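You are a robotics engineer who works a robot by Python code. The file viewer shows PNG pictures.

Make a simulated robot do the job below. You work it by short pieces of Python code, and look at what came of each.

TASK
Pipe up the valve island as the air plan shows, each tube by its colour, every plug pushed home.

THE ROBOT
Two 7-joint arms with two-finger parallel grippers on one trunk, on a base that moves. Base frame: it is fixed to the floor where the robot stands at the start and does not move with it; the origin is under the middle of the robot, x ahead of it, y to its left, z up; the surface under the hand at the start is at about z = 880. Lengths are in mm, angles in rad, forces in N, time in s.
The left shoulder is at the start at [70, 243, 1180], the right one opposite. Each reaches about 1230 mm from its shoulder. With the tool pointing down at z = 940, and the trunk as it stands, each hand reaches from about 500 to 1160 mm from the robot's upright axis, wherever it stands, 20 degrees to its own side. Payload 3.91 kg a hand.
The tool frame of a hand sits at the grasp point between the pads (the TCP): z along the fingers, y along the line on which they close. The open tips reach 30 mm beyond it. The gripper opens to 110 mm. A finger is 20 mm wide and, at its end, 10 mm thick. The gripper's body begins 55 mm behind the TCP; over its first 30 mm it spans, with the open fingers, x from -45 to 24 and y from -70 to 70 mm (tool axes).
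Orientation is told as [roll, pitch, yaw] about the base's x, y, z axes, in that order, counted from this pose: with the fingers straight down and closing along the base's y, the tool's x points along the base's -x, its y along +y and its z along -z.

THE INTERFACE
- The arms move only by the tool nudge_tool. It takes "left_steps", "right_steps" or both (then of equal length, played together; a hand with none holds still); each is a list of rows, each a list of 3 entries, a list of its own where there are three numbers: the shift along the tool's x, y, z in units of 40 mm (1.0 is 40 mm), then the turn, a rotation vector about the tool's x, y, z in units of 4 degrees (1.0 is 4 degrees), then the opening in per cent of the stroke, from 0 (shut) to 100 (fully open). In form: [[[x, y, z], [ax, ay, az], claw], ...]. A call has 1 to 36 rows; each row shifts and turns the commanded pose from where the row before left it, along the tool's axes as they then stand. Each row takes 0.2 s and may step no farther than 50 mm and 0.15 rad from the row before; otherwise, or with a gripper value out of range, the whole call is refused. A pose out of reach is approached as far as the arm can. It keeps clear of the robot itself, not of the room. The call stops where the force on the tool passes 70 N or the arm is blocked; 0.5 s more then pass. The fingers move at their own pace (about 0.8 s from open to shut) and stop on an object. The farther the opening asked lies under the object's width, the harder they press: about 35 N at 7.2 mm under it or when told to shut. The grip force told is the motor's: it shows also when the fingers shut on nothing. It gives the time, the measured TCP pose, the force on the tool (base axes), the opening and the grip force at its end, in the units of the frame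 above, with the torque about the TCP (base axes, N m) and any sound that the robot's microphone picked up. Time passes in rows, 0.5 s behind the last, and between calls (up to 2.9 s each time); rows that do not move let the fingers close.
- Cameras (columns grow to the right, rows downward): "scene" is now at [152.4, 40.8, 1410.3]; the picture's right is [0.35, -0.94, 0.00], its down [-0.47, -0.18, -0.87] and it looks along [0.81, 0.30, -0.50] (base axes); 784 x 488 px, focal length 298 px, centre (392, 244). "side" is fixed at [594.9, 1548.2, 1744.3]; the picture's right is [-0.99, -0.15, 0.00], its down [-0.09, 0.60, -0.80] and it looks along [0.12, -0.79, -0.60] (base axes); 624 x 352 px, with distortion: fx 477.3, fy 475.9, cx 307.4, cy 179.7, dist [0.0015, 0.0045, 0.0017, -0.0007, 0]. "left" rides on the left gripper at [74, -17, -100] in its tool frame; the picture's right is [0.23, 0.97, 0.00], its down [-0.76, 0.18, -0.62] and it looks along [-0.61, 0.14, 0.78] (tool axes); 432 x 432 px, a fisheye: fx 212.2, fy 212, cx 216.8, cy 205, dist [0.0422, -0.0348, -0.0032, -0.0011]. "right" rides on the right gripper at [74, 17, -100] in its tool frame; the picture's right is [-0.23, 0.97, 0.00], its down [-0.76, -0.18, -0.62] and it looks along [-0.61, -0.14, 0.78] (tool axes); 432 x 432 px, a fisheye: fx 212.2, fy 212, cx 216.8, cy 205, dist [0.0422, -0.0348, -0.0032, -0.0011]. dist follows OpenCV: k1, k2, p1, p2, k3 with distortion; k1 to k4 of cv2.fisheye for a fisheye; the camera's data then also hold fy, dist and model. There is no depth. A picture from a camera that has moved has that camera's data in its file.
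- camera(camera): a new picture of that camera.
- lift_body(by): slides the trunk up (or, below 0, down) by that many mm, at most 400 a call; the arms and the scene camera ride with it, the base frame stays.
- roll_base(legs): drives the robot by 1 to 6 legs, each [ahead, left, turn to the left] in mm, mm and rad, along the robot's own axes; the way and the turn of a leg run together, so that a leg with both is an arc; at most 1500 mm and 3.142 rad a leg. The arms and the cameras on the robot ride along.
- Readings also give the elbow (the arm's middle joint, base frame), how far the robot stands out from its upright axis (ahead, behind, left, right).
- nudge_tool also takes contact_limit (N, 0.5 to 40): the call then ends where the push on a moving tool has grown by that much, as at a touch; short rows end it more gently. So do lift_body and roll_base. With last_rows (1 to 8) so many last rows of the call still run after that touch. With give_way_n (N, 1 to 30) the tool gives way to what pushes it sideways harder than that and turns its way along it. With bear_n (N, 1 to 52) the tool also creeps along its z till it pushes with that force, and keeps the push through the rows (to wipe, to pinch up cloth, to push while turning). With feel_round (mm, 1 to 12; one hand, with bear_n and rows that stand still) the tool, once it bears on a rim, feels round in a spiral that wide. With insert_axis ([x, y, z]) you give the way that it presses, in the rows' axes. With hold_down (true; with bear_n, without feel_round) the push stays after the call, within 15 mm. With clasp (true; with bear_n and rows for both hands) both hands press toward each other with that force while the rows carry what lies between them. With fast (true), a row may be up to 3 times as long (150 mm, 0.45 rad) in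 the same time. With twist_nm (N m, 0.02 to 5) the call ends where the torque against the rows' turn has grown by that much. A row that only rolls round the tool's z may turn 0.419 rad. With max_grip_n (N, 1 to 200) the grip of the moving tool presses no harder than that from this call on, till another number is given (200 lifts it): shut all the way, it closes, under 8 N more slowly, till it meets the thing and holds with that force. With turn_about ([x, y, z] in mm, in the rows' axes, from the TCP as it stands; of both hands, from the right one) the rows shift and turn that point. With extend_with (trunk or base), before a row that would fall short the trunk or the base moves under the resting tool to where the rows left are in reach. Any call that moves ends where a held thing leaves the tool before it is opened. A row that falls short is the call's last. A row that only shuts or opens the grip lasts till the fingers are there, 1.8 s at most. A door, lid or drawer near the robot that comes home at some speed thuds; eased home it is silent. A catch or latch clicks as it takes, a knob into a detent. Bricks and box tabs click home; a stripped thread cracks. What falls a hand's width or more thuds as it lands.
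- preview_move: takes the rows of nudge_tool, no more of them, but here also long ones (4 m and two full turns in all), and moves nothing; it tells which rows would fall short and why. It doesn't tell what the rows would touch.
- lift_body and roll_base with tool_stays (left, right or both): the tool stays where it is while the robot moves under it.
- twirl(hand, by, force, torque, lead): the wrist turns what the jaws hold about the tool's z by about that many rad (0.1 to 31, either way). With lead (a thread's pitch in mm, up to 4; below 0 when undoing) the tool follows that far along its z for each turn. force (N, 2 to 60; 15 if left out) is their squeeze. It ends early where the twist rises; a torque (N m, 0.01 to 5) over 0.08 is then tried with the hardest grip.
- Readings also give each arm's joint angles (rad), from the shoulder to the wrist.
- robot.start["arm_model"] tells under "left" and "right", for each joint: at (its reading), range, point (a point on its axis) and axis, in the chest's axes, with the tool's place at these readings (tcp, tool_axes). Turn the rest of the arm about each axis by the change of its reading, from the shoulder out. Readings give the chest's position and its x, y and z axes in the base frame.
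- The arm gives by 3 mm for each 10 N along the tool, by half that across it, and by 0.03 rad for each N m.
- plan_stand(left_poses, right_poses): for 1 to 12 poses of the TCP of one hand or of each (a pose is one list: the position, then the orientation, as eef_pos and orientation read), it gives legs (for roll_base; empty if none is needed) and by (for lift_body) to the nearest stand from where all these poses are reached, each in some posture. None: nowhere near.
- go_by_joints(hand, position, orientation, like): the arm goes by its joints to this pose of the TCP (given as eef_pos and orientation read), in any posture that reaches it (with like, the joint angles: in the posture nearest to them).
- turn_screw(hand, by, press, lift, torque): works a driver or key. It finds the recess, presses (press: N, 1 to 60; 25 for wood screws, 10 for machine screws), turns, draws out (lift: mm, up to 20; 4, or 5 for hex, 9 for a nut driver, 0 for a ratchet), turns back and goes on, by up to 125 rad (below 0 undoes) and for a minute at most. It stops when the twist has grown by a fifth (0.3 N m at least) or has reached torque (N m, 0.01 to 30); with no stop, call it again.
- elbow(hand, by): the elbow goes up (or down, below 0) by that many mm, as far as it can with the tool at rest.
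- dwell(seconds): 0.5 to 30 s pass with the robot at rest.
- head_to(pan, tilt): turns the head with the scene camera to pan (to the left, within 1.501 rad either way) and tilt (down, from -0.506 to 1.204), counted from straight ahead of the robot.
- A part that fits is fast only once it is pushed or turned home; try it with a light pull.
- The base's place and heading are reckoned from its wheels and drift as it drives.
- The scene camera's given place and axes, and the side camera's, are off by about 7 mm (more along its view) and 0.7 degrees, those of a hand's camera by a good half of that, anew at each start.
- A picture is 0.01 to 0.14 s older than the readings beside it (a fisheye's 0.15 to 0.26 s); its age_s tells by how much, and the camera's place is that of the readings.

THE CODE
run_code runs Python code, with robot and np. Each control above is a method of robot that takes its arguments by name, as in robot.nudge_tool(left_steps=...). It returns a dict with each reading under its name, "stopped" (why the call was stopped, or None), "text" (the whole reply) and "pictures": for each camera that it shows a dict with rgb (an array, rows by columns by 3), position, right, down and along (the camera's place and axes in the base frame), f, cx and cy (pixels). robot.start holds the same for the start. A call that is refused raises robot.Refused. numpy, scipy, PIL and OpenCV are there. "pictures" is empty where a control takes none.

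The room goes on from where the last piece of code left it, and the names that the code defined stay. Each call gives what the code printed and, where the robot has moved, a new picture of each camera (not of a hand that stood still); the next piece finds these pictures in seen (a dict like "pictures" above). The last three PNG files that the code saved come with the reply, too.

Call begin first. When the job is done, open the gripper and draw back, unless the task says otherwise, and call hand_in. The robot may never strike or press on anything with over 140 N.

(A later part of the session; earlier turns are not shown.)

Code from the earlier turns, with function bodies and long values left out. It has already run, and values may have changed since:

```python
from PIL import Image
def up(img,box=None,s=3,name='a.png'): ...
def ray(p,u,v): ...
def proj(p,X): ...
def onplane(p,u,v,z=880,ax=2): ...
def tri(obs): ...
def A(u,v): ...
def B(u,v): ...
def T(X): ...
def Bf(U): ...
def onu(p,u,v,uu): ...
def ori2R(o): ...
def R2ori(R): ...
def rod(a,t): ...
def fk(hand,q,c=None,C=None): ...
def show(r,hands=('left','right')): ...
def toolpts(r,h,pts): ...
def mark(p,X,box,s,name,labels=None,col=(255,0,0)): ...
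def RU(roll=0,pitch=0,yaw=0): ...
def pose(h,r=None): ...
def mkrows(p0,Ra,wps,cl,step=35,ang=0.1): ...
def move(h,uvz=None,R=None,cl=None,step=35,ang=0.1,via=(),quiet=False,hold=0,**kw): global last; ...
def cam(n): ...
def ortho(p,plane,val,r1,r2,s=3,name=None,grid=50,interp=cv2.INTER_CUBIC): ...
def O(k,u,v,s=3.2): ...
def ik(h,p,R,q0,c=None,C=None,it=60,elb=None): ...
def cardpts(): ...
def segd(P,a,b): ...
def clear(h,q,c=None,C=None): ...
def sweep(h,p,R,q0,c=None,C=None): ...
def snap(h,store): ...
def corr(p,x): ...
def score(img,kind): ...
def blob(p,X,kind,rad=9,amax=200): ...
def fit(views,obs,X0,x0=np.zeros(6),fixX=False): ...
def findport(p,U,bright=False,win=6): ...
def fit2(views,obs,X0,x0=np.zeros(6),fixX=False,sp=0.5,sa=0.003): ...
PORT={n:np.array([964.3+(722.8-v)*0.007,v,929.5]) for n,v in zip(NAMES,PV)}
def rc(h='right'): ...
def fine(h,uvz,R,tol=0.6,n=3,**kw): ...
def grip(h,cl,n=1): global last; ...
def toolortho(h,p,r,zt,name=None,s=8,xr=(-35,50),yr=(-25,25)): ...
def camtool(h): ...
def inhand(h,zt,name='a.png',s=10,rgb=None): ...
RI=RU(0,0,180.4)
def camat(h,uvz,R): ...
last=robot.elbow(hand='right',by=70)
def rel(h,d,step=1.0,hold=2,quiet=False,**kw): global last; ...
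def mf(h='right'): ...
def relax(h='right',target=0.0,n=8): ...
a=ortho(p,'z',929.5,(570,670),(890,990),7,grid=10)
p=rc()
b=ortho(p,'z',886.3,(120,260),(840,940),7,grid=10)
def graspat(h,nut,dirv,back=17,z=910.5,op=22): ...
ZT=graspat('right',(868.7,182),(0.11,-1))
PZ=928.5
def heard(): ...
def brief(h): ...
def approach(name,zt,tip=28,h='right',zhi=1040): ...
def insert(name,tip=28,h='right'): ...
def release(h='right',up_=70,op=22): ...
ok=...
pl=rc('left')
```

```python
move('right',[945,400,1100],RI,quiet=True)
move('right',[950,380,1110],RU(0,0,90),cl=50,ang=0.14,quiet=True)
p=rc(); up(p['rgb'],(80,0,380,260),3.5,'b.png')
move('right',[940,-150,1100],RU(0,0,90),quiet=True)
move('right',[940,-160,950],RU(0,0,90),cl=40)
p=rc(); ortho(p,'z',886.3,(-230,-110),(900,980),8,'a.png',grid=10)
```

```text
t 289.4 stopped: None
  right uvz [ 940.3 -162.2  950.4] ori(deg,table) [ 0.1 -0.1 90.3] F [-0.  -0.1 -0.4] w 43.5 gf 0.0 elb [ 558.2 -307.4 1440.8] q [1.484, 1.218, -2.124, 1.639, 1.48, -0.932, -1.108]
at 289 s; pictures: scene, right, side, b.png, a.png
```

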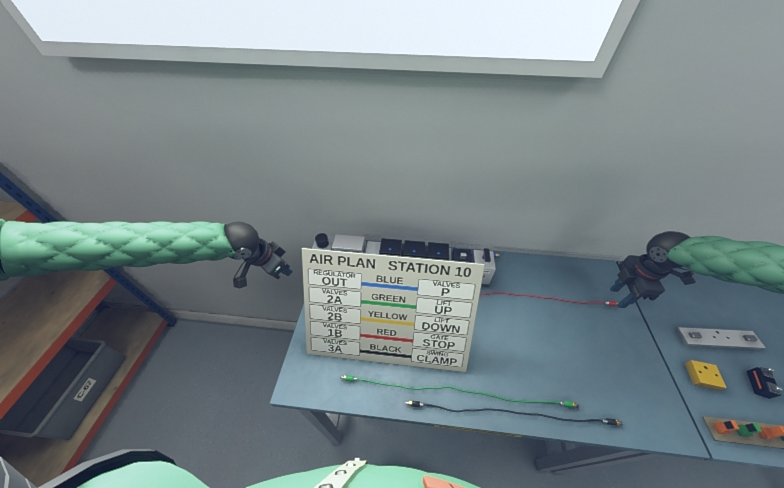

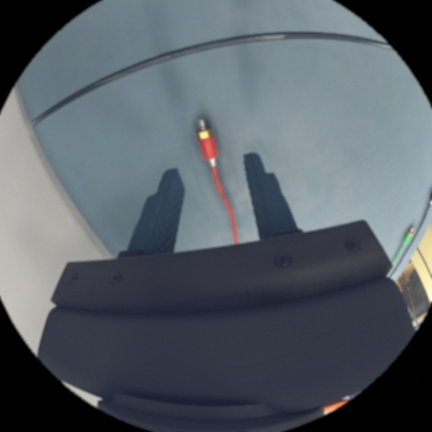

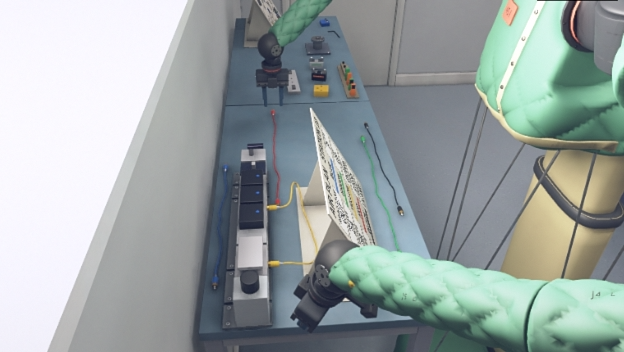

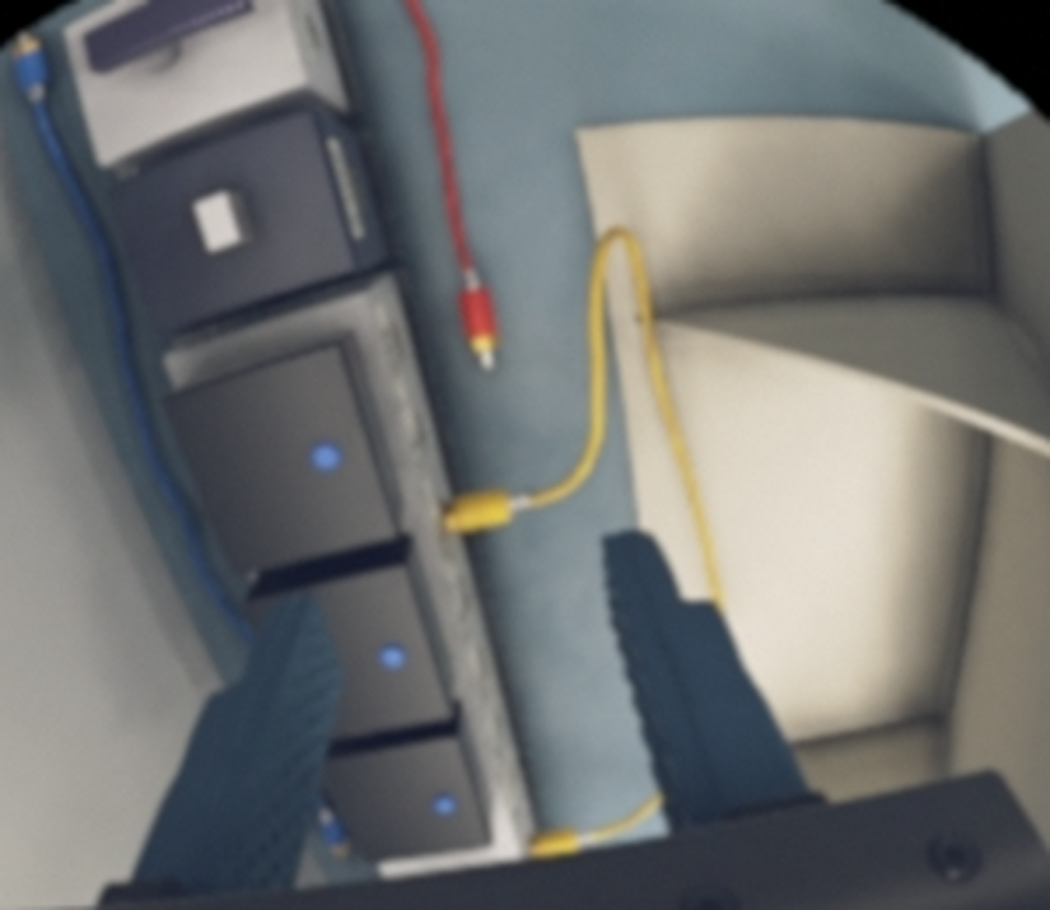

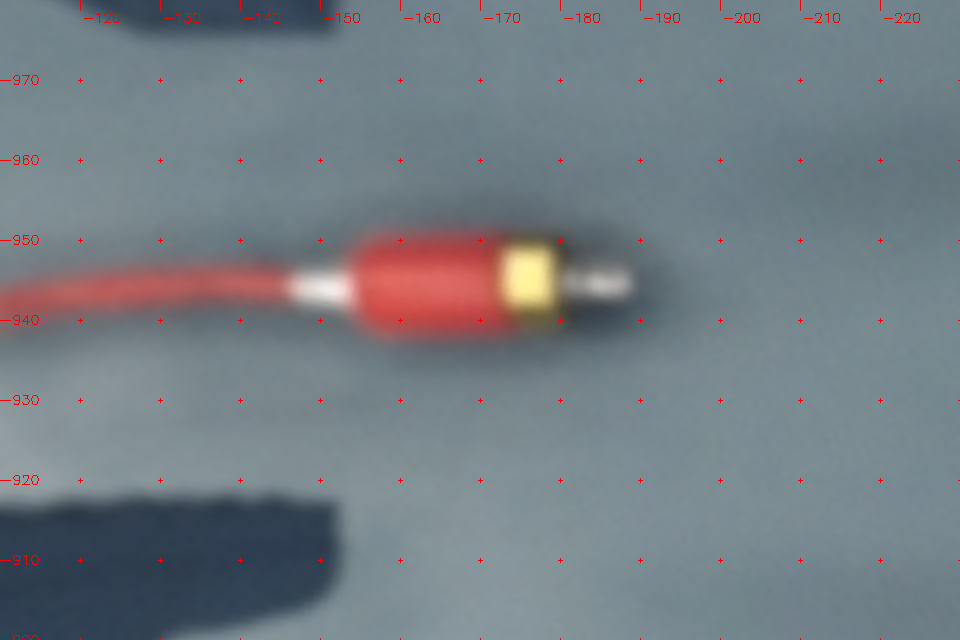

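```python
ZT=graspat('right',(944.6,-179.5),(0.015,-1)); print(ZT)
if ZT:
    im1=inhand('right',ZT)
    move('right',[925,-160,1050],RU(0,0,90),step=20,quiet=True)
    move('right',[900,-130,1280],RU(0,0,95),step=18,quiet=True)
    move('right',[900,-120,1400],RU(0,0,100),step=10)
    robot.dwell(seconds=2)
    im2=inhand('right',ZT); Image.fromarray(np.vstack([im1,im2])).save('a.png')
    up(cam('scene')['rgb'],(500,140,784,400),3,'b.png')
```

```text
t 291.3 stopped: None
  right uvz [ 945.3 -161.7  927.6] ori(deg,table) [ 0.1  0.3 90.7] F [-0.   0.3 -0.5] w 24.9 gf 0.0 elb [ 570.3 -304.3 1435. ] q [1.447, 1.19, -2.121, 1.599, 1.482, -0.904, -1.122]
t 292.9 stopped: None
  right uvz [ 942.  -165.3  911.6] ori(deg,table) [ 0.2 -0.3 90.8] F [ 0.2  0.1 -0.3] w 24.9 gf 0.0 elb [ 572.2 -298.5 1424.2] q [1.417, 1.18, -2.115, 1.574, 1.496, -0.88, -1.14]
t 293.7 stopped: None
  right uvz [ 942.1 -165.   911.8] ori(deg,table) [ 0.3 -0.4 90.9] F [0.4 0.8 0.4] w 11.6 gf 34.9 elb [ 572.2 -298.5 1424.2] q [1.417, 1.18, -2.115, 1.574, 1.497, -0.88, -1.141]
25.399999999999864
t 301.9 stopped: None
  right uvz [ 900.3 -117.4 1401. ] ori(deg,table) [  0.   -0.2 100. ] F [ 0.4  0.9 -0.2] w 11.6 gf 34.8 elb [ 448.4 -343.5 1518.7] q [1.876, 1.435, -1.696, 1.97, 1.676, -1.712, -1.197]
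at 305 s; pictures: scene, right, side, a.png, b.png
```

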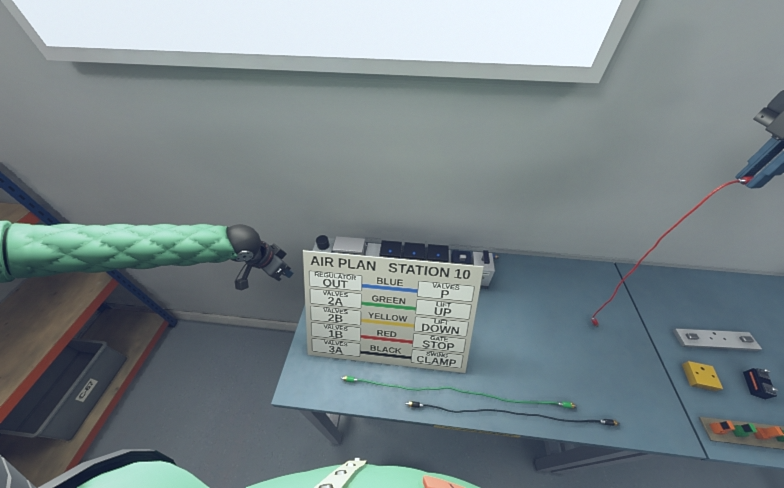

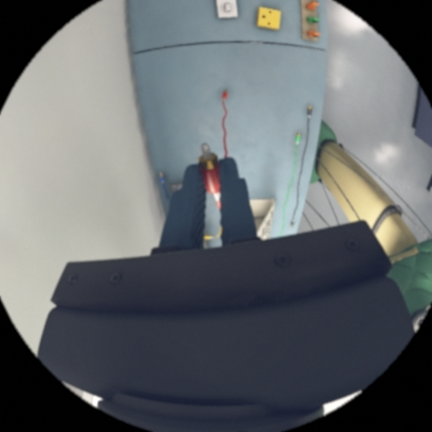

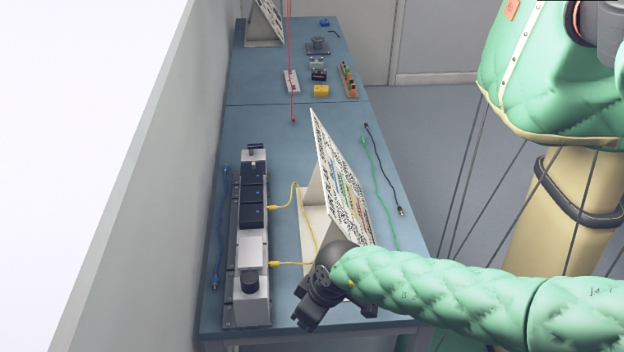

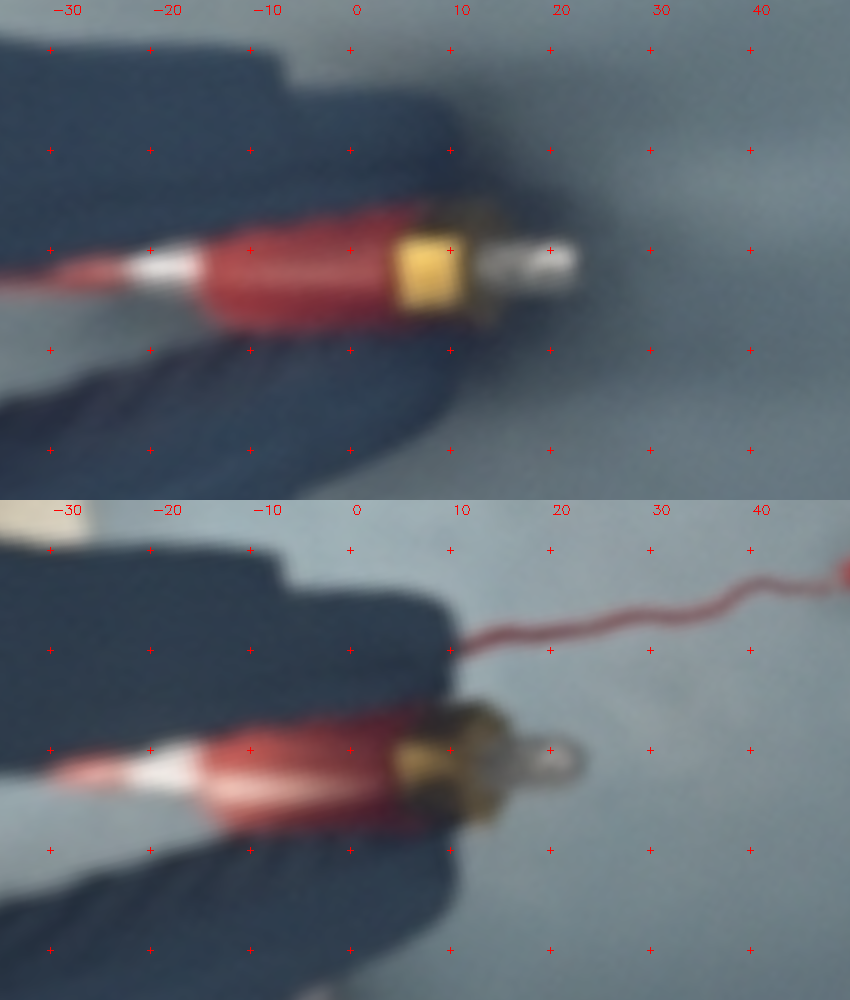

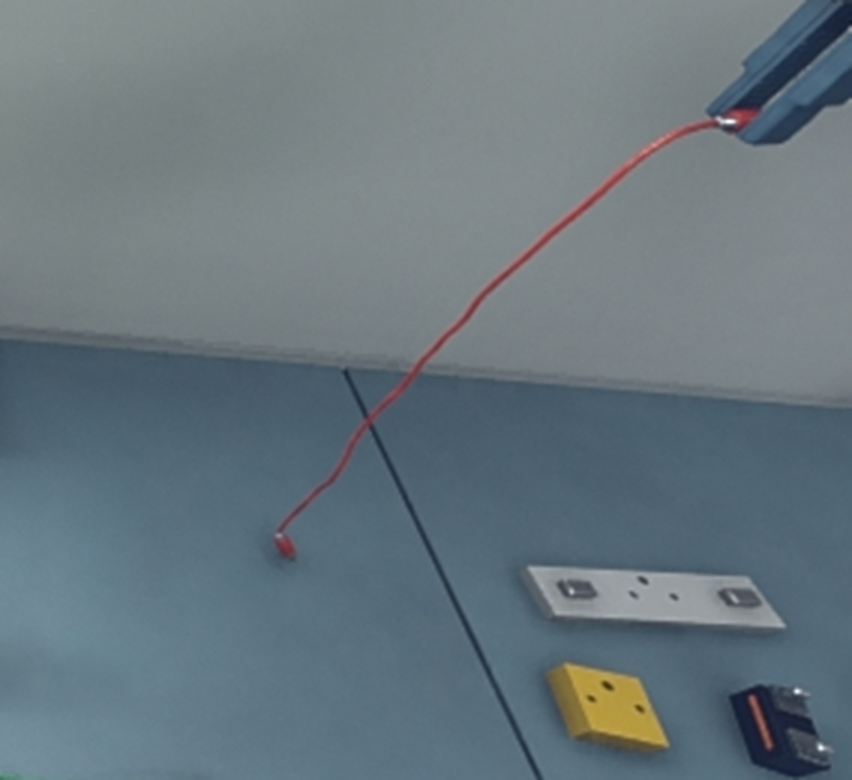

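```python
move('right',[905,100,1270],RU(0,0,150),step=22,quiet=True)
move('right',[930,300,1090],RI,step=22,quiet=True); print(clear('right',last['right_joint angles']))
move('right',[932,400,1050],RI,step=22,quiet=True); print(clear('right',last['right_joint angles']))
inhand('right',ZT,'b.png')
ok=approach('1B',ZT,tip=23.5)
if ok: ok=insert('1B',tip=23.5)
if ok: release()
pl=rc('left'); up(pl['rgb'],(20,160,160,260),8,'a.png')
```

```text
(np.float64(114.62112195748239), array([ 771.4, -149.1, 1436.7]))
(np.float64(85.33894471718767), array([ 823. ,  -61.4, 1402.3]))
clear (np.float64(76.81094633403808), array([ 855.7,   20.4, 1383. ]))
t 319.1 stopped: None
  right uvz [933.6 490.9 952.5] ori(deg,table) [   0.3    0.1 -179.6] F [ 0.4 -0.4 -0.1] w 11.6 gf 35.2 elb [ 843.1   34.7 1340.2] q [1.316, 0.361, -1.901, 1.716, 1.243, -1.204, -1.681]
clear (np.float64(42.81155479137534), array([ 849.9,   37.6, 1336.7]))
t 320.1 stopped: None
  right uvz [937.5 493.1 953.3] ori(deg,table) [  -0.1   -0.1 -179.7] F [-0.2  0.4  0.7] w 11.6 gf 35.4 elb [ 838.9   33.1 1341.5] q [1.314, 0.361, -1.895, 1.709, 1.248, -1.199, -1.691]
  uvz [940.7 491.4 954.3] F [-1.3 -1.8 -1.4] w 11.5 STOP 
  uvz [941.3 491.8 953.3] F [-1.5 -1.  -1.7] w 11.5  
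  uvz [943.7 491.1 953.5] F [-3.5 -0.9  0.9] w 11.5  
  uvz [945.5 492.  953.7] F [-5.1 -1.5  1.2] w 11.5  
  uvz [946.  491.8 953.8] F [-5.9  0.6 -0.9] w 11.5  
  uvz [946.6 491.6 954.1] F [-8.2 -1.7  1.7] w 11.5  
  uvz [946.9 491.4 952.3] F [-10.7  -0.4   2.2] w 11.5  
  uvz [947.3 491.2 952.4] F [-11.1   2.2  -0.8] w 11.5  
  uvz [950.4 490.8 953.1] F [-9.   0.6  1.4] w 11.5  HEARD snap
  uvz [951.5 491.4 954.4] F [-12.2   0.3  -0.3] w 11.5  
  uvz [951.6 491.3 954.4] F [-15.2  -0.3   0.3] w 11.5  
  uvz [951.7 491.3 954.5] F [-17.7  -0.4  -1.4] w 11.5  
snapped True depth 9.321567570171851
  uvz [951.4 491.3 954.3] F [-6.6  1.5 -1. ] w 11.5  
  uvz [951.3 491.3 954.2] F [-0.9  0.5 -1.9] w 11.5  
pull
  uvz [951.2 491.5 954.1] F [ 4.9 -1.  -2.4] w 11.5  
  uvz [951.2 491.5 954.1] F [ 5.4 -0.8 -2.5] w 11.5  
  uvz [951.1 491.4 954.1] F [ 5.3  1.1 -0.3] w 11.5  
back
  uvz [951.3 491.4 954.2] F [-0.9 -2.8  1.7] w 11.5  
  uvz [951.3 491.4 954.2] F [-1.3 -0.7  1.4] w 11.5  
  uvz [951.2 491.3 954.1] F [ 2.3  0.9 -1.8] w 11.5  
  uvz [951.2 491.3 954.2] F [-0.1  0.9 -1.7] w 11.5  
t 348.5 stopped: None
  right uvz [951.6 491.2 954.7] ori(deg,table) [  -0.2   -0.3 -179.7] F [0.4 0.5 0.6] w 24.3 gf 0.1 elb [ 836.3   33.9 1337.4] q [1.312, 0.358, -1.885, 1.677, 1.262, -1.201, -1.724]
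t 351.7 stopped: None
  right uvz [ 949.5  489.9 1022.5] ori(deg,table) [   0.     0.3 -179.5] F [-0.1  0.3 -0.9] w 24.3 gf 0.1 elb [ 843.6   21.7 1378.9] q [1.381, 0.387, -1.848, 1.763, 1.307, -1.262, -1.698]
at 352 s; pictures: scene, right, side, b.png, a.png
```

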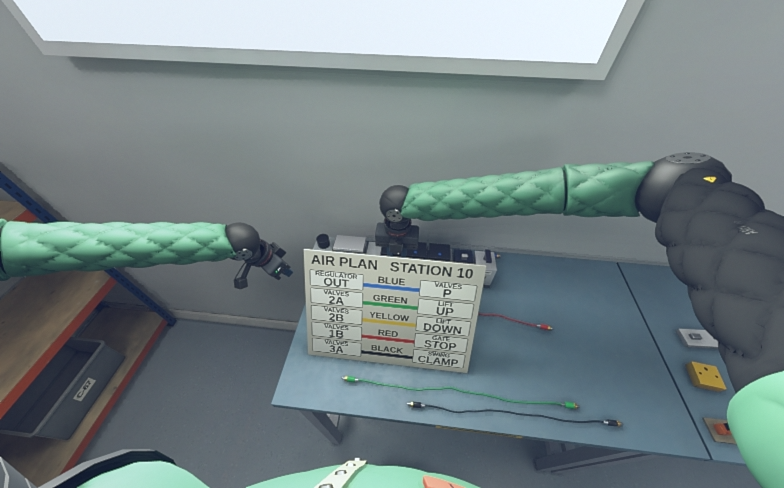

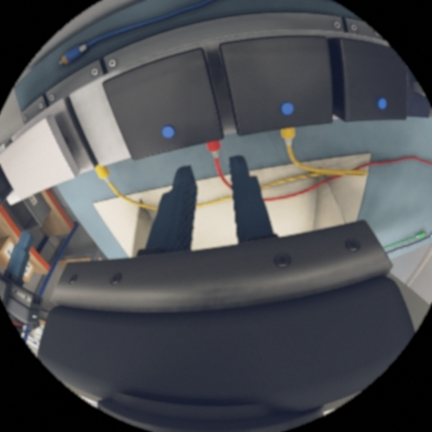

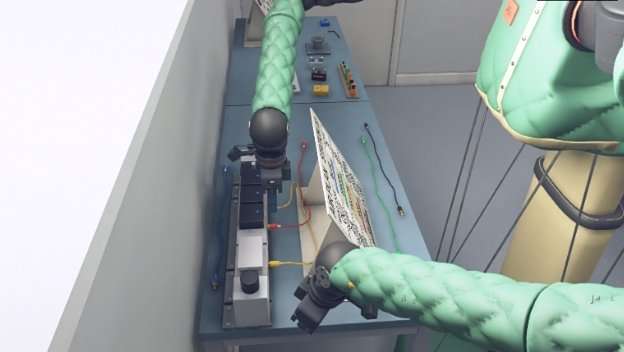

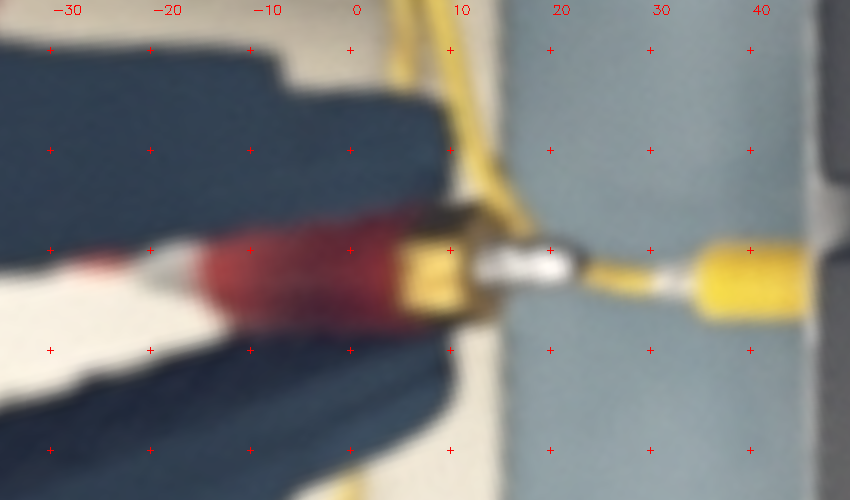

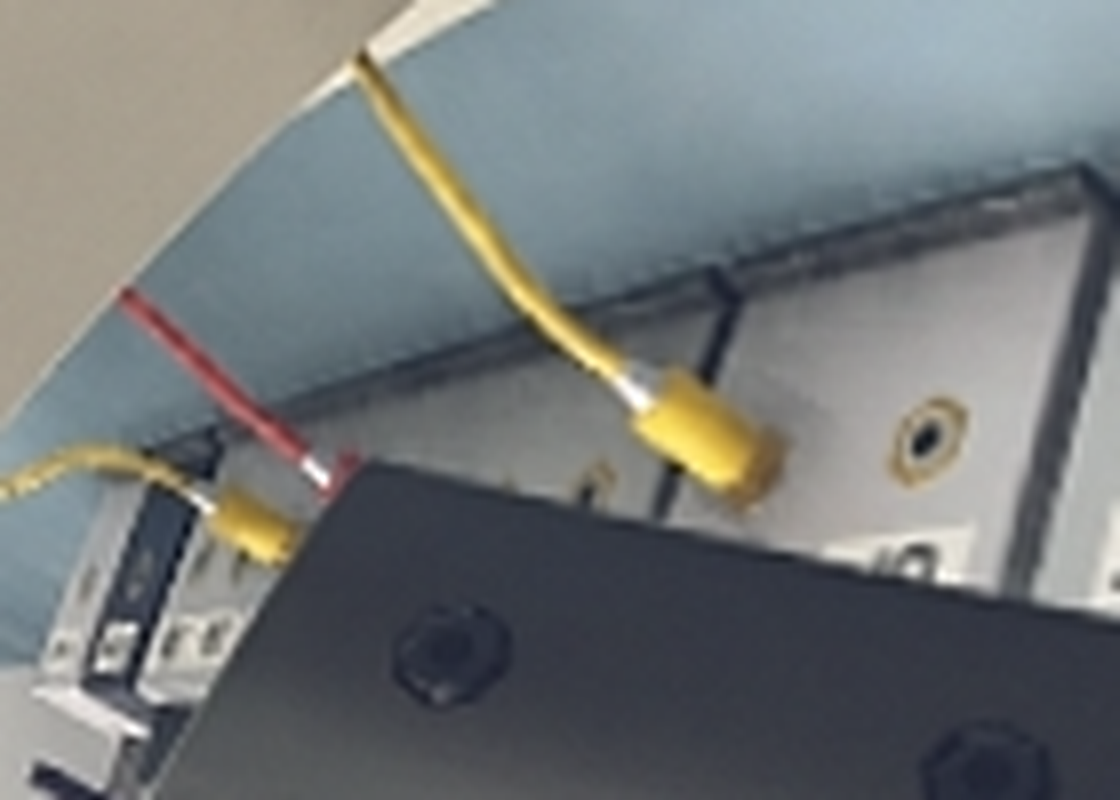

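```python
g=T(onplane(seen['scene'],545,327,886)); print(g)
move('right',[945,470,1100],RI,quiet=True)
last=robot.elbow(hand='right',by=60)
move('right',[930,200,1100],RU(0,0,110),cl=40,ang=0.14,quiet=True)
move('right',[g[0]+3,g[1]+5,955],RU(0,0,80))
p=rc(); ortho(p,'z',886.3,(round(g[1],-1)-60,round(g[1],-1)+60),(round(g[0],-1)-40,round(g[0],-1)+40),8,'a.png',grid=10)
```

```text
[834.5  48.4 886. ]
t 358.2 stopped: None
  right uvz [839.6  54.2 955.7] ori(deg,table) [ 0.1  0.3 80.1] F [ 0.1  0.2 -0.3] w 44.5 gf 0.1 elb [ 594.9 -288.8 1427.8] q [1.412, 1.134, -2.107, 2.035, 1.148, -1.012, -0.344]
at 358 s; pictures: scene, right, side, a.png
```

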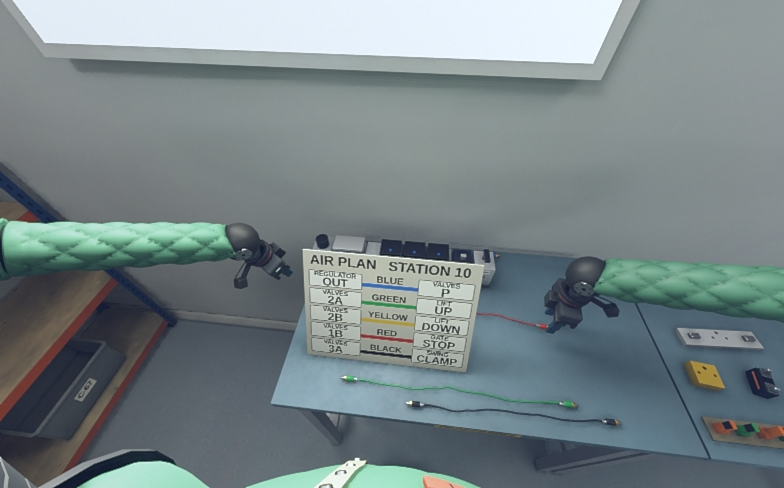

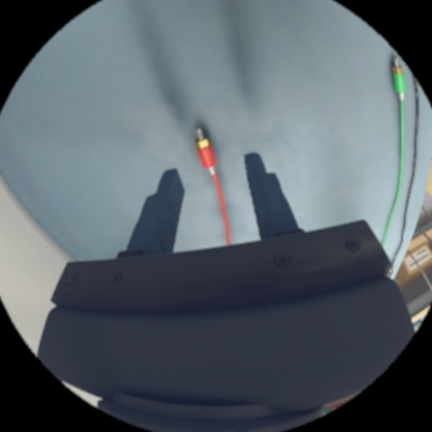

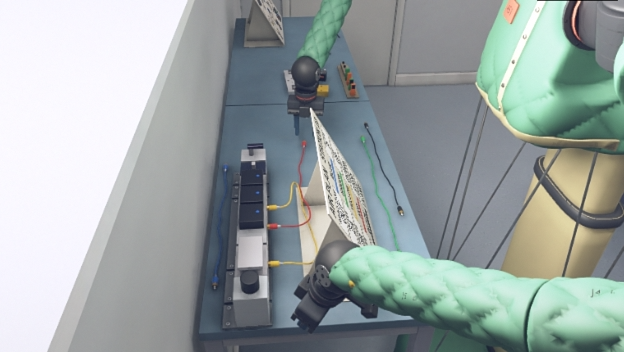

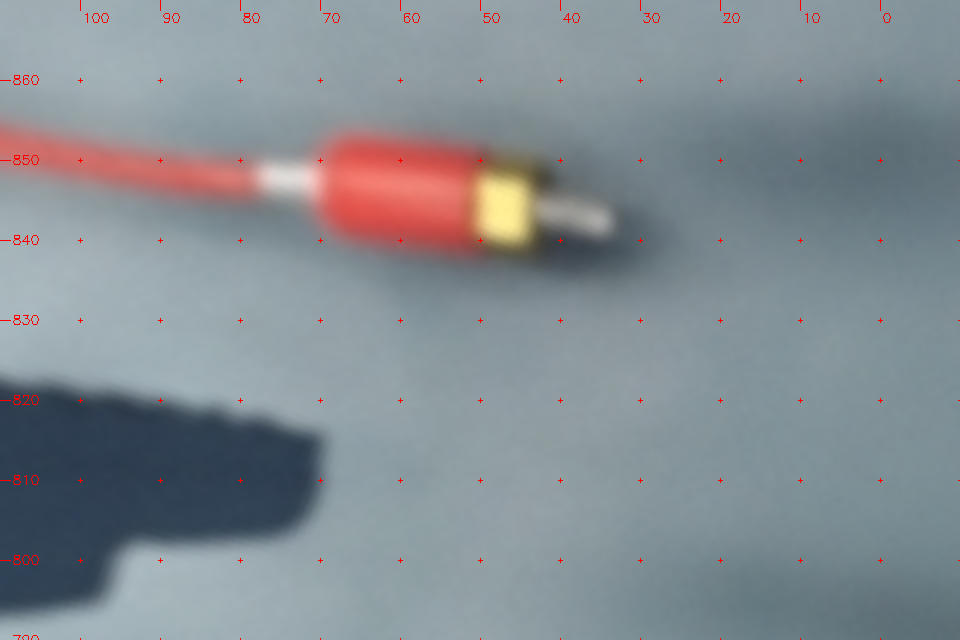

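```python
def graspat(h,nut,dirv,back=17,z=910.3,op=22):
    d=np.array(dirv,float); d/=np.linalg.norm(d); c=np.array(nut)-back*d
    yaw=np.degrees(np.arctan2(-d[1],-d[0])); R=RU(0,0,yaw)
    move(h,[c[0],c[1],940],R,cl=op,quiet=True,hold=2,ang=0.14,step=20)
    move(h,[c[0],c[1],922],R,step=6,contact_limit=4,quiet=True)
    if last['stopped']: return None
    move(h,[c[0],c[1],z],R,step=2,contact_limit=4)
    p=T(last[h+'_eef_pos']); z0=p[2]
    if z0>z+2.2: print('stopped high'); return None
    e=c-p[:2]
    if np.linalg.norm(e)>1.6: rel(h,[0.7*e[0],0.7*e[1],0],contact_limit=4)
    grip(h,0,2)
    return (z0+T(last[h+'_eef_pos'])[2])/2-886.3
ZT=graspat('right',(843.9,43.3),(-0.12,-1)); print(ZT)
if ZT:
    im1=inhand('right',ZT)
    move('right',[870,90,1000],RU(0,0,100),step=15,quiet=True)
    move('right',[925,200,1050],RU(0,0,150),step=20,quiet=True)
    move('right',[925,289,1050],RI,step=20)
    im2=inhand('right',ZT); Image.fromarray(np.vstack([im1,im2])).save('a.png')
```

```text
t 361.6 stopped: None
  right uvz [848.2  59.7 911. ] ori(deg,table) [ 0.3 -0.1 83.4] F [-1.3 -0.1  2.3] w 24.5 gf 0.1 elb [ 619.3 -270.4 1411.6] q [1.388, 1.075, -2.143, 1.962, 1.145, -0.946, -0.391]
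  uvz [846.4  60.2 910.1] F [0.4 0.2 0.3] w 24.6  
t 363.6 stopped: None
  right uvz [846.5  60.2 910. ] ori(deg,table) [ 0.3 -0.1 83.4] F [ 0.3 -0.1  0.4] w 11.5 gf 35.0 elb [ 619.3 -274.2 1409.9] q [1.386, 1.075, -2.143, 1.965, 1.143, -0.946, -0.389]
24.199999999999932
t 370.3 stopped: None
  right uvz [ 926.   288.9 1050.3] ori(deg,table) [   0.3   -0.1 -179.8] F [-0.5  0.   0.1] w 11.5 gf 34.5 elb [ 778.8 -131.9 1485.3] q [1.62, 0.695, -2.117, 1.986, 1.375, -1.091, -1.805]
at 370 s; pictures: scene, right, side, a.png
```

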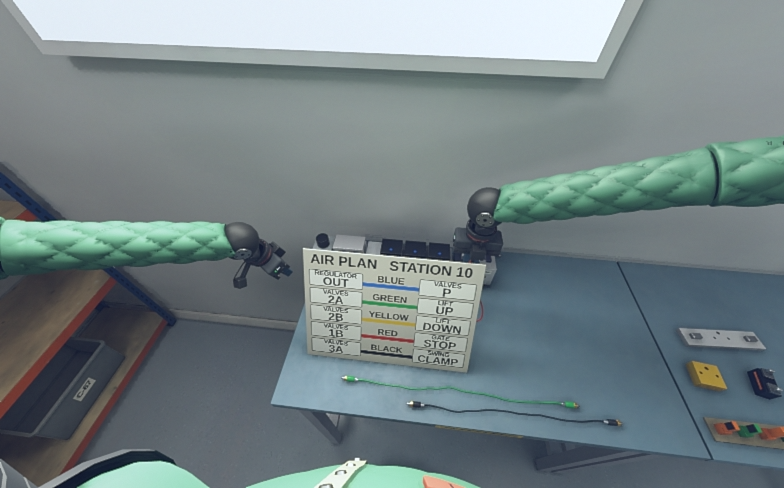

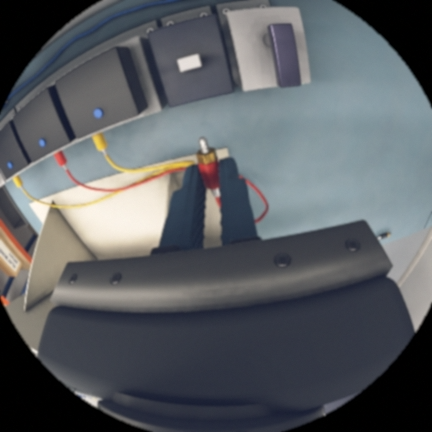

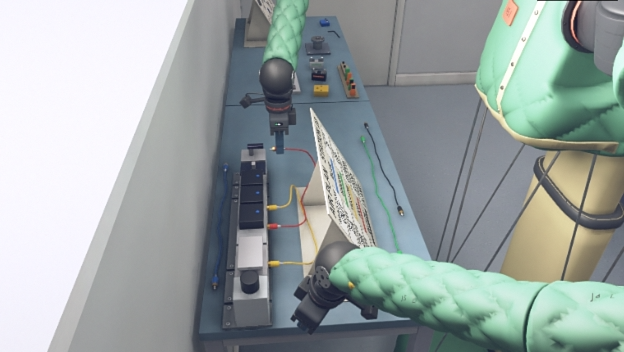

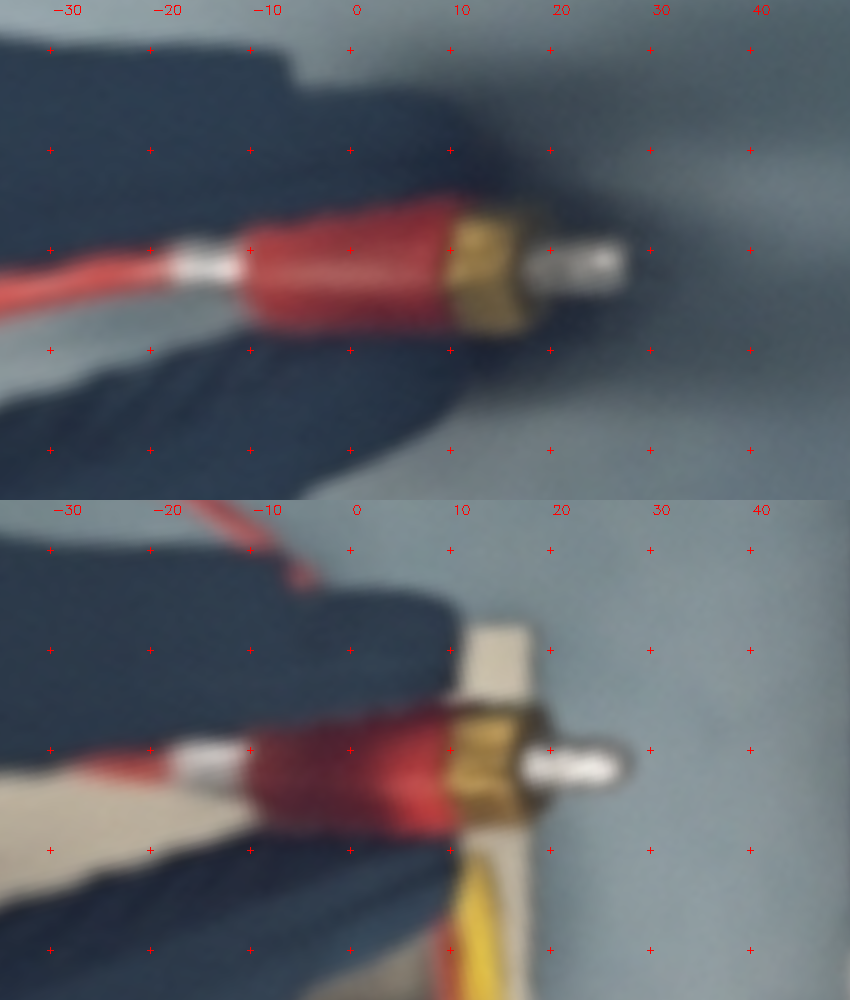

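```python
ok=approach('STOP',ZT)
if ok: ok=insert('STOP')
if ok: release()
```

```text
clear (np.float64(75.12719103448876), array([ 791. , -126.5, 1474.1]))
t 374.9 stopped: None
  right uvz [928.7 288.5 951.6] ori(deg,table) [   0.    -0.3 -179.2] F [ 1.  -0.5 -0.7] w 11.5 gf 35.0 elb [ 787.7 -110.6 1430.2] q [1.506, 0.644, -2.161, 1.878, 1.293, -0.991, -1.812]
clear (np.float64(37.8273439225035), array([ 801. , -105.6, 1425.5]))
t 376.1 stopped: None
  right uvz [932.  289.2 950.7] ori(deg,table) [   0.1    0.2 -179.9] F [-0.3  0.1 -0.2] w 11.5 gf 35.1 elb [ 790.  -109.8 1430.8] q [1.504, 0.641, -2.157, 1.871, 1.288, -0.991, -1.803]
  uvz [936.4 288.8 953.7] F [-0.3 -0.2 -0.7] w 11.5 STOP 
  uvz [939.  288.7 952.3] F [-1.1  2.9 -1. ] w 11.5  
  uvz [938.8 288.5 952.5] F [-2.1  2.8  0.7] w 11.5  
  uvz [939.5 289.3 952.9] F [-2.3  1.1  1.1] w 11.5  
  uvz [941.4 289.7 952.7] F [-4.5 -0.3  1.4] w 11.5  
  uvz [941.6 290.2 952.9] F [-5.8 -0.2  1.3] w 11.5  
  uvz [942.9 288.6 952.6] F [-8.1 -0.3 -0.7] w 11.5  
  uvz [943.1 288.5 952.6] F [-8.5  1.4 -0.9] w 11.5  
  uvz [946.6 289.2 953.1] F [-9.   0.8  1. ] w 11.5  
  uvz [946.8 289.2 953.2] F [-9.2  2.  -0.6] w 11.5  
  uvz [946.8 289.3 953.4] F [-11.5  -0.6  -0.1] w 11.5  HEARD snap
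  uvz [946.9 289.2 953.4] F [-15.1  -0.9   0.6] w 11.5  
  uvz [947.  289.1 953.4] F [-18.8   0.5   1. ] w 11.5  
snapped True depth 7.677787714741839
  uvz [946.7 289.2 953.2] F [-4.1  0.6 -1.8] w 11.5  
  uvz [946.6 289.3 953.1] F [ 1.9 -2.1 -2.6] w 11.5  
  uvz [946.6 289.2 953.1] F [-1.2 -0.3  0.3] w 11.5  
pull
  uvz [946.6 289.2 953. ] F [2.1 0.5 0.5] w 11.5  
  uvz [946.5 289.2 953. ] F [ 5.6 -0.8  0.2] w 11.5  
back
  uvz [946.6 289.2 953.1] F [-0.1  0.6 -1.7] w 11.5  
t 402.7 stopped: None
  right uvz [946.9 289.1 952.9] ori(deg,table) [  -0.1   -0.1 -179.7] F [-0.1  0.2  0.4] w 24.6 gf 0.0 elb [ 793.8 -106.1 1424.3] q [1.499, 0.634, -2.142, 1.836, 1.316, -0.997, -1.841]
t 405.9 stopped: None
  right uvz [ 945.5  288.8 1022.6] ori(deg,table) [  -0.1   -0.1 -179.7] F [ 0.  -0.3  0.1] w 24.6 gf 0.0 elb [ 784.9 -119.9 1468.9] q [1.576, 0.674, -2.11, 1.916, 1.37, -1.065, -1.845]
at 406 s; pictures: scene, right, side
```

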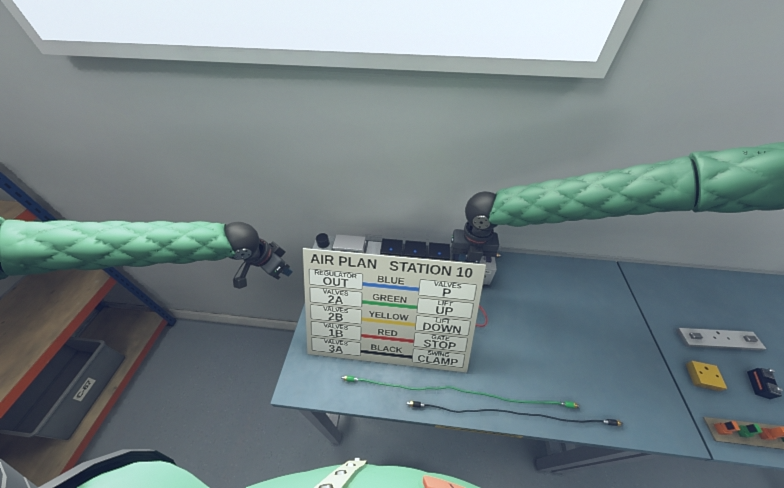

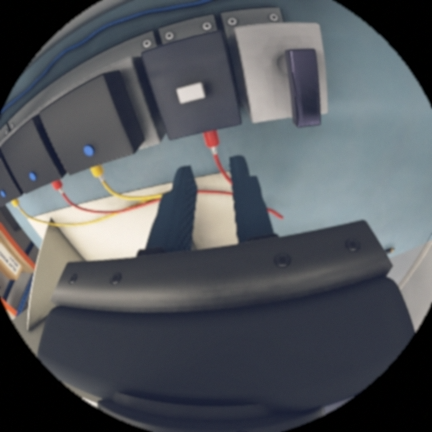

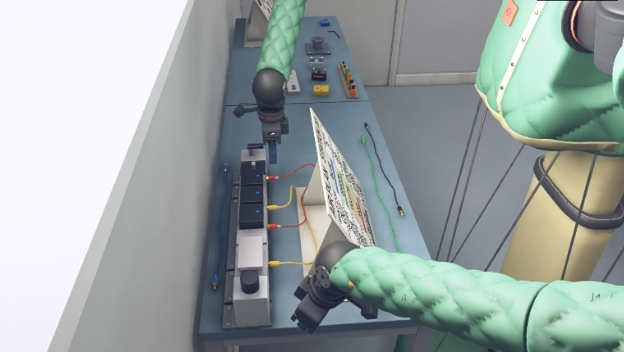

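```python
g=T(onplane(seen['scene'],569,405,886)); print(g)
move('right',[935,230,1090],RI,quiet=True)
move('right',[850,80,1090],RU(0,0,90),cl=40,ang=0.14,quiet=True)
move('right',[700,45,1050],RU(0,0,90),quiet=True)
move('right',[g[0]+8,g[1]+12,955],RU(0,0,90),step=20)
p=rc(); ortho(p,'z',886.3,(round(g[1],-1)-60,round(g[1],-1)+60),(round(g[0],-1)-40,round(g[0],-1)+40),8,'a.png',grid=10)
```

```text
[632.9  36.2 886. ]
t 414.0 stopped: None
  right uvz [640.4  46.9 955.7] ori(deg,table) [ 0.1  0.1 89.6] F [-0.5  0.2 -0.2] w 43.7 gf 0.0 elb [ 466.6 -338.6 1425.4] q [1.33, 1.375, -2.217, 2.368, 0.819, -1.04, -0.333]
at 414 s; pictures: scene, right, side, a.png
```

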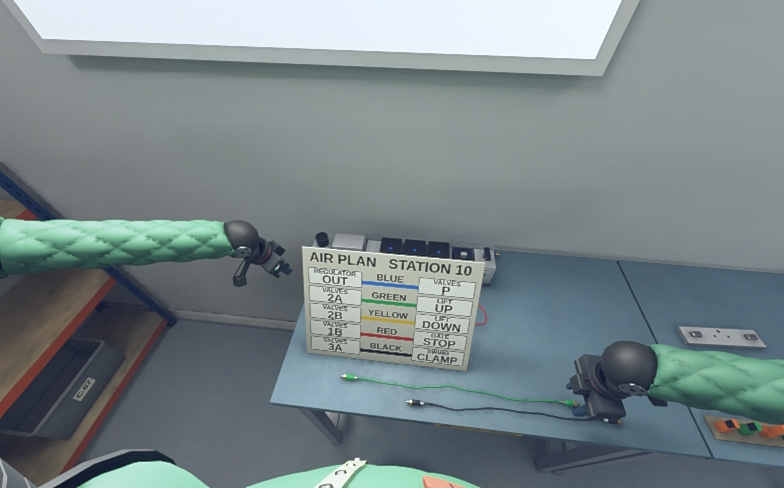

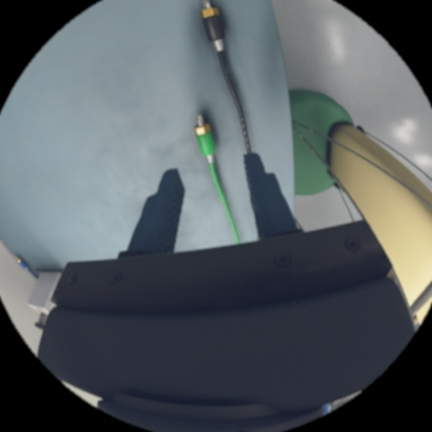

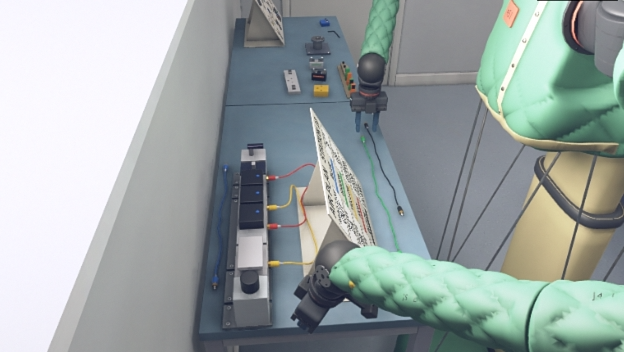

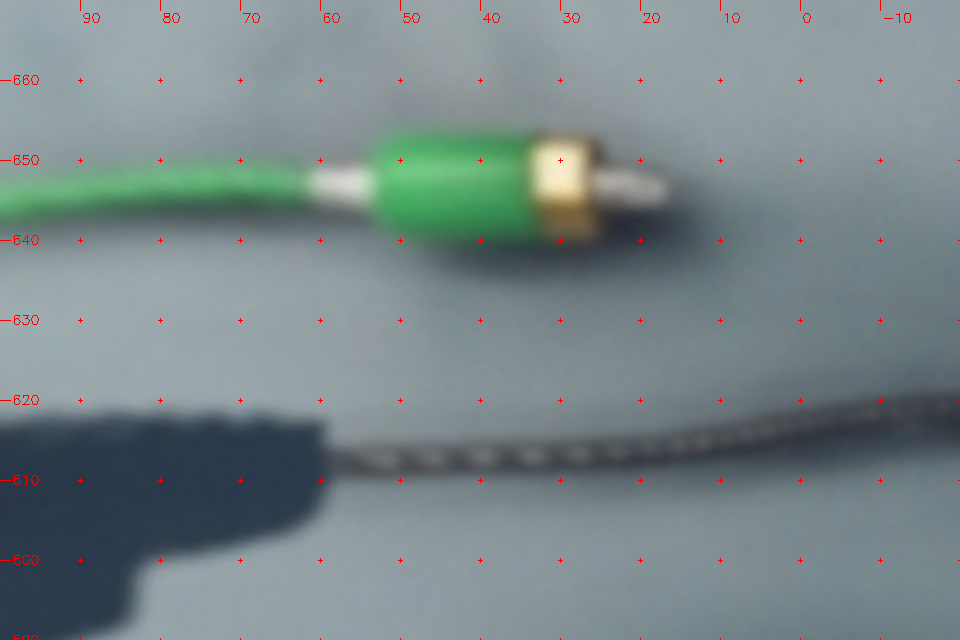

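```python
ZT=graspat('right',(646.7,26.5),(0,-1)); print(ZT)
if ZT:
    im1=inhand('right',ZT)
    move('right',[665,-60,1020],RU(0,0,90),step=18,quiet=True)
    move('right',[710,-190,1180],RU(0,0,95),step=18)
    move('right',[800,-170,1340],RU(0,0,100),step=12)
    up(cam('scene')['rgb'],(400,140,784,460),2.5,'b.png')
    move('right',[900,-130,1430],RU(0,0,100),step=10)
    robot.dwell(seconds=2)
    im2=inhand('right',ZT); Image.fromarray(np.vstack([im1,im2])).save('a.png')
```

```text
t 418.8 stopped: stopped in row 7 (right hand): the force on the tool changed by as much as was asked; the commanded pose now lies on the row's line, as far along as the tool got
  right uvz [645.6  43.  910. ] ori(deg,table) [-0.1  0.2 90.1] F [-0.3 -0.5  0.7] w 24.7 gf 0.4 elb [ 492.7 -331.3 1404.9] q [1.203, 1.318, -2.162, 2.272, 0.764, -0.976, -0.314]
t 419.6 stopped: None
  right uvz [646.7  44.3 910.1] ori(deg,table) [-0.1  0.2 90.1] F [ 0.4 -0.2  0.2] w 11.9 gf 34.6 elb [ 491.2 -327.5 1401.6] q [1.203, 1.316, -2.162, 2.274, 0.766, -0.977, -0.312]
23.75
t 426.9 stopped: None
  right uvz [ 711.2 -191.  1177.8] ori(deg,table) [-0.1 -0.5 94.5] F [ 0.8  0.4 -0.5] w 11.9 gf 34.9 elb [ 243.5 -346.  1477.2] q [1.442, 1.829, -1.682, 2.208, 1.459, -1.354, -1.253]
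t 431.2 stopped: None
  right uvz [ 799.8 -169.2 1341.2] ori(deg,table) [ -0.1  -0.1 100.1] F [-0.7  0.6 -0.3] w 11.9 gf 35.1 elb [ 330.7 -354.5 1482.7] q [1.52, 1.665, -1.4, 2.11, 1.637, -1.665, -1.288]
t 434.9 stopped: None
  right uvz [ 900.  -128.  1428.1] ori(deg,table) [ -0.1   0.5 100. ] F [ 0.1 -0.5  0.5] w 11.9 gf 35.2 elb [ 454.  -341.7 1495.1] q [1.597, 1.429, -1.326, 1.944, 1.667, -1.817, -1.211]
at 437 s; pictures: scene, right, side, b.png, a.png
```

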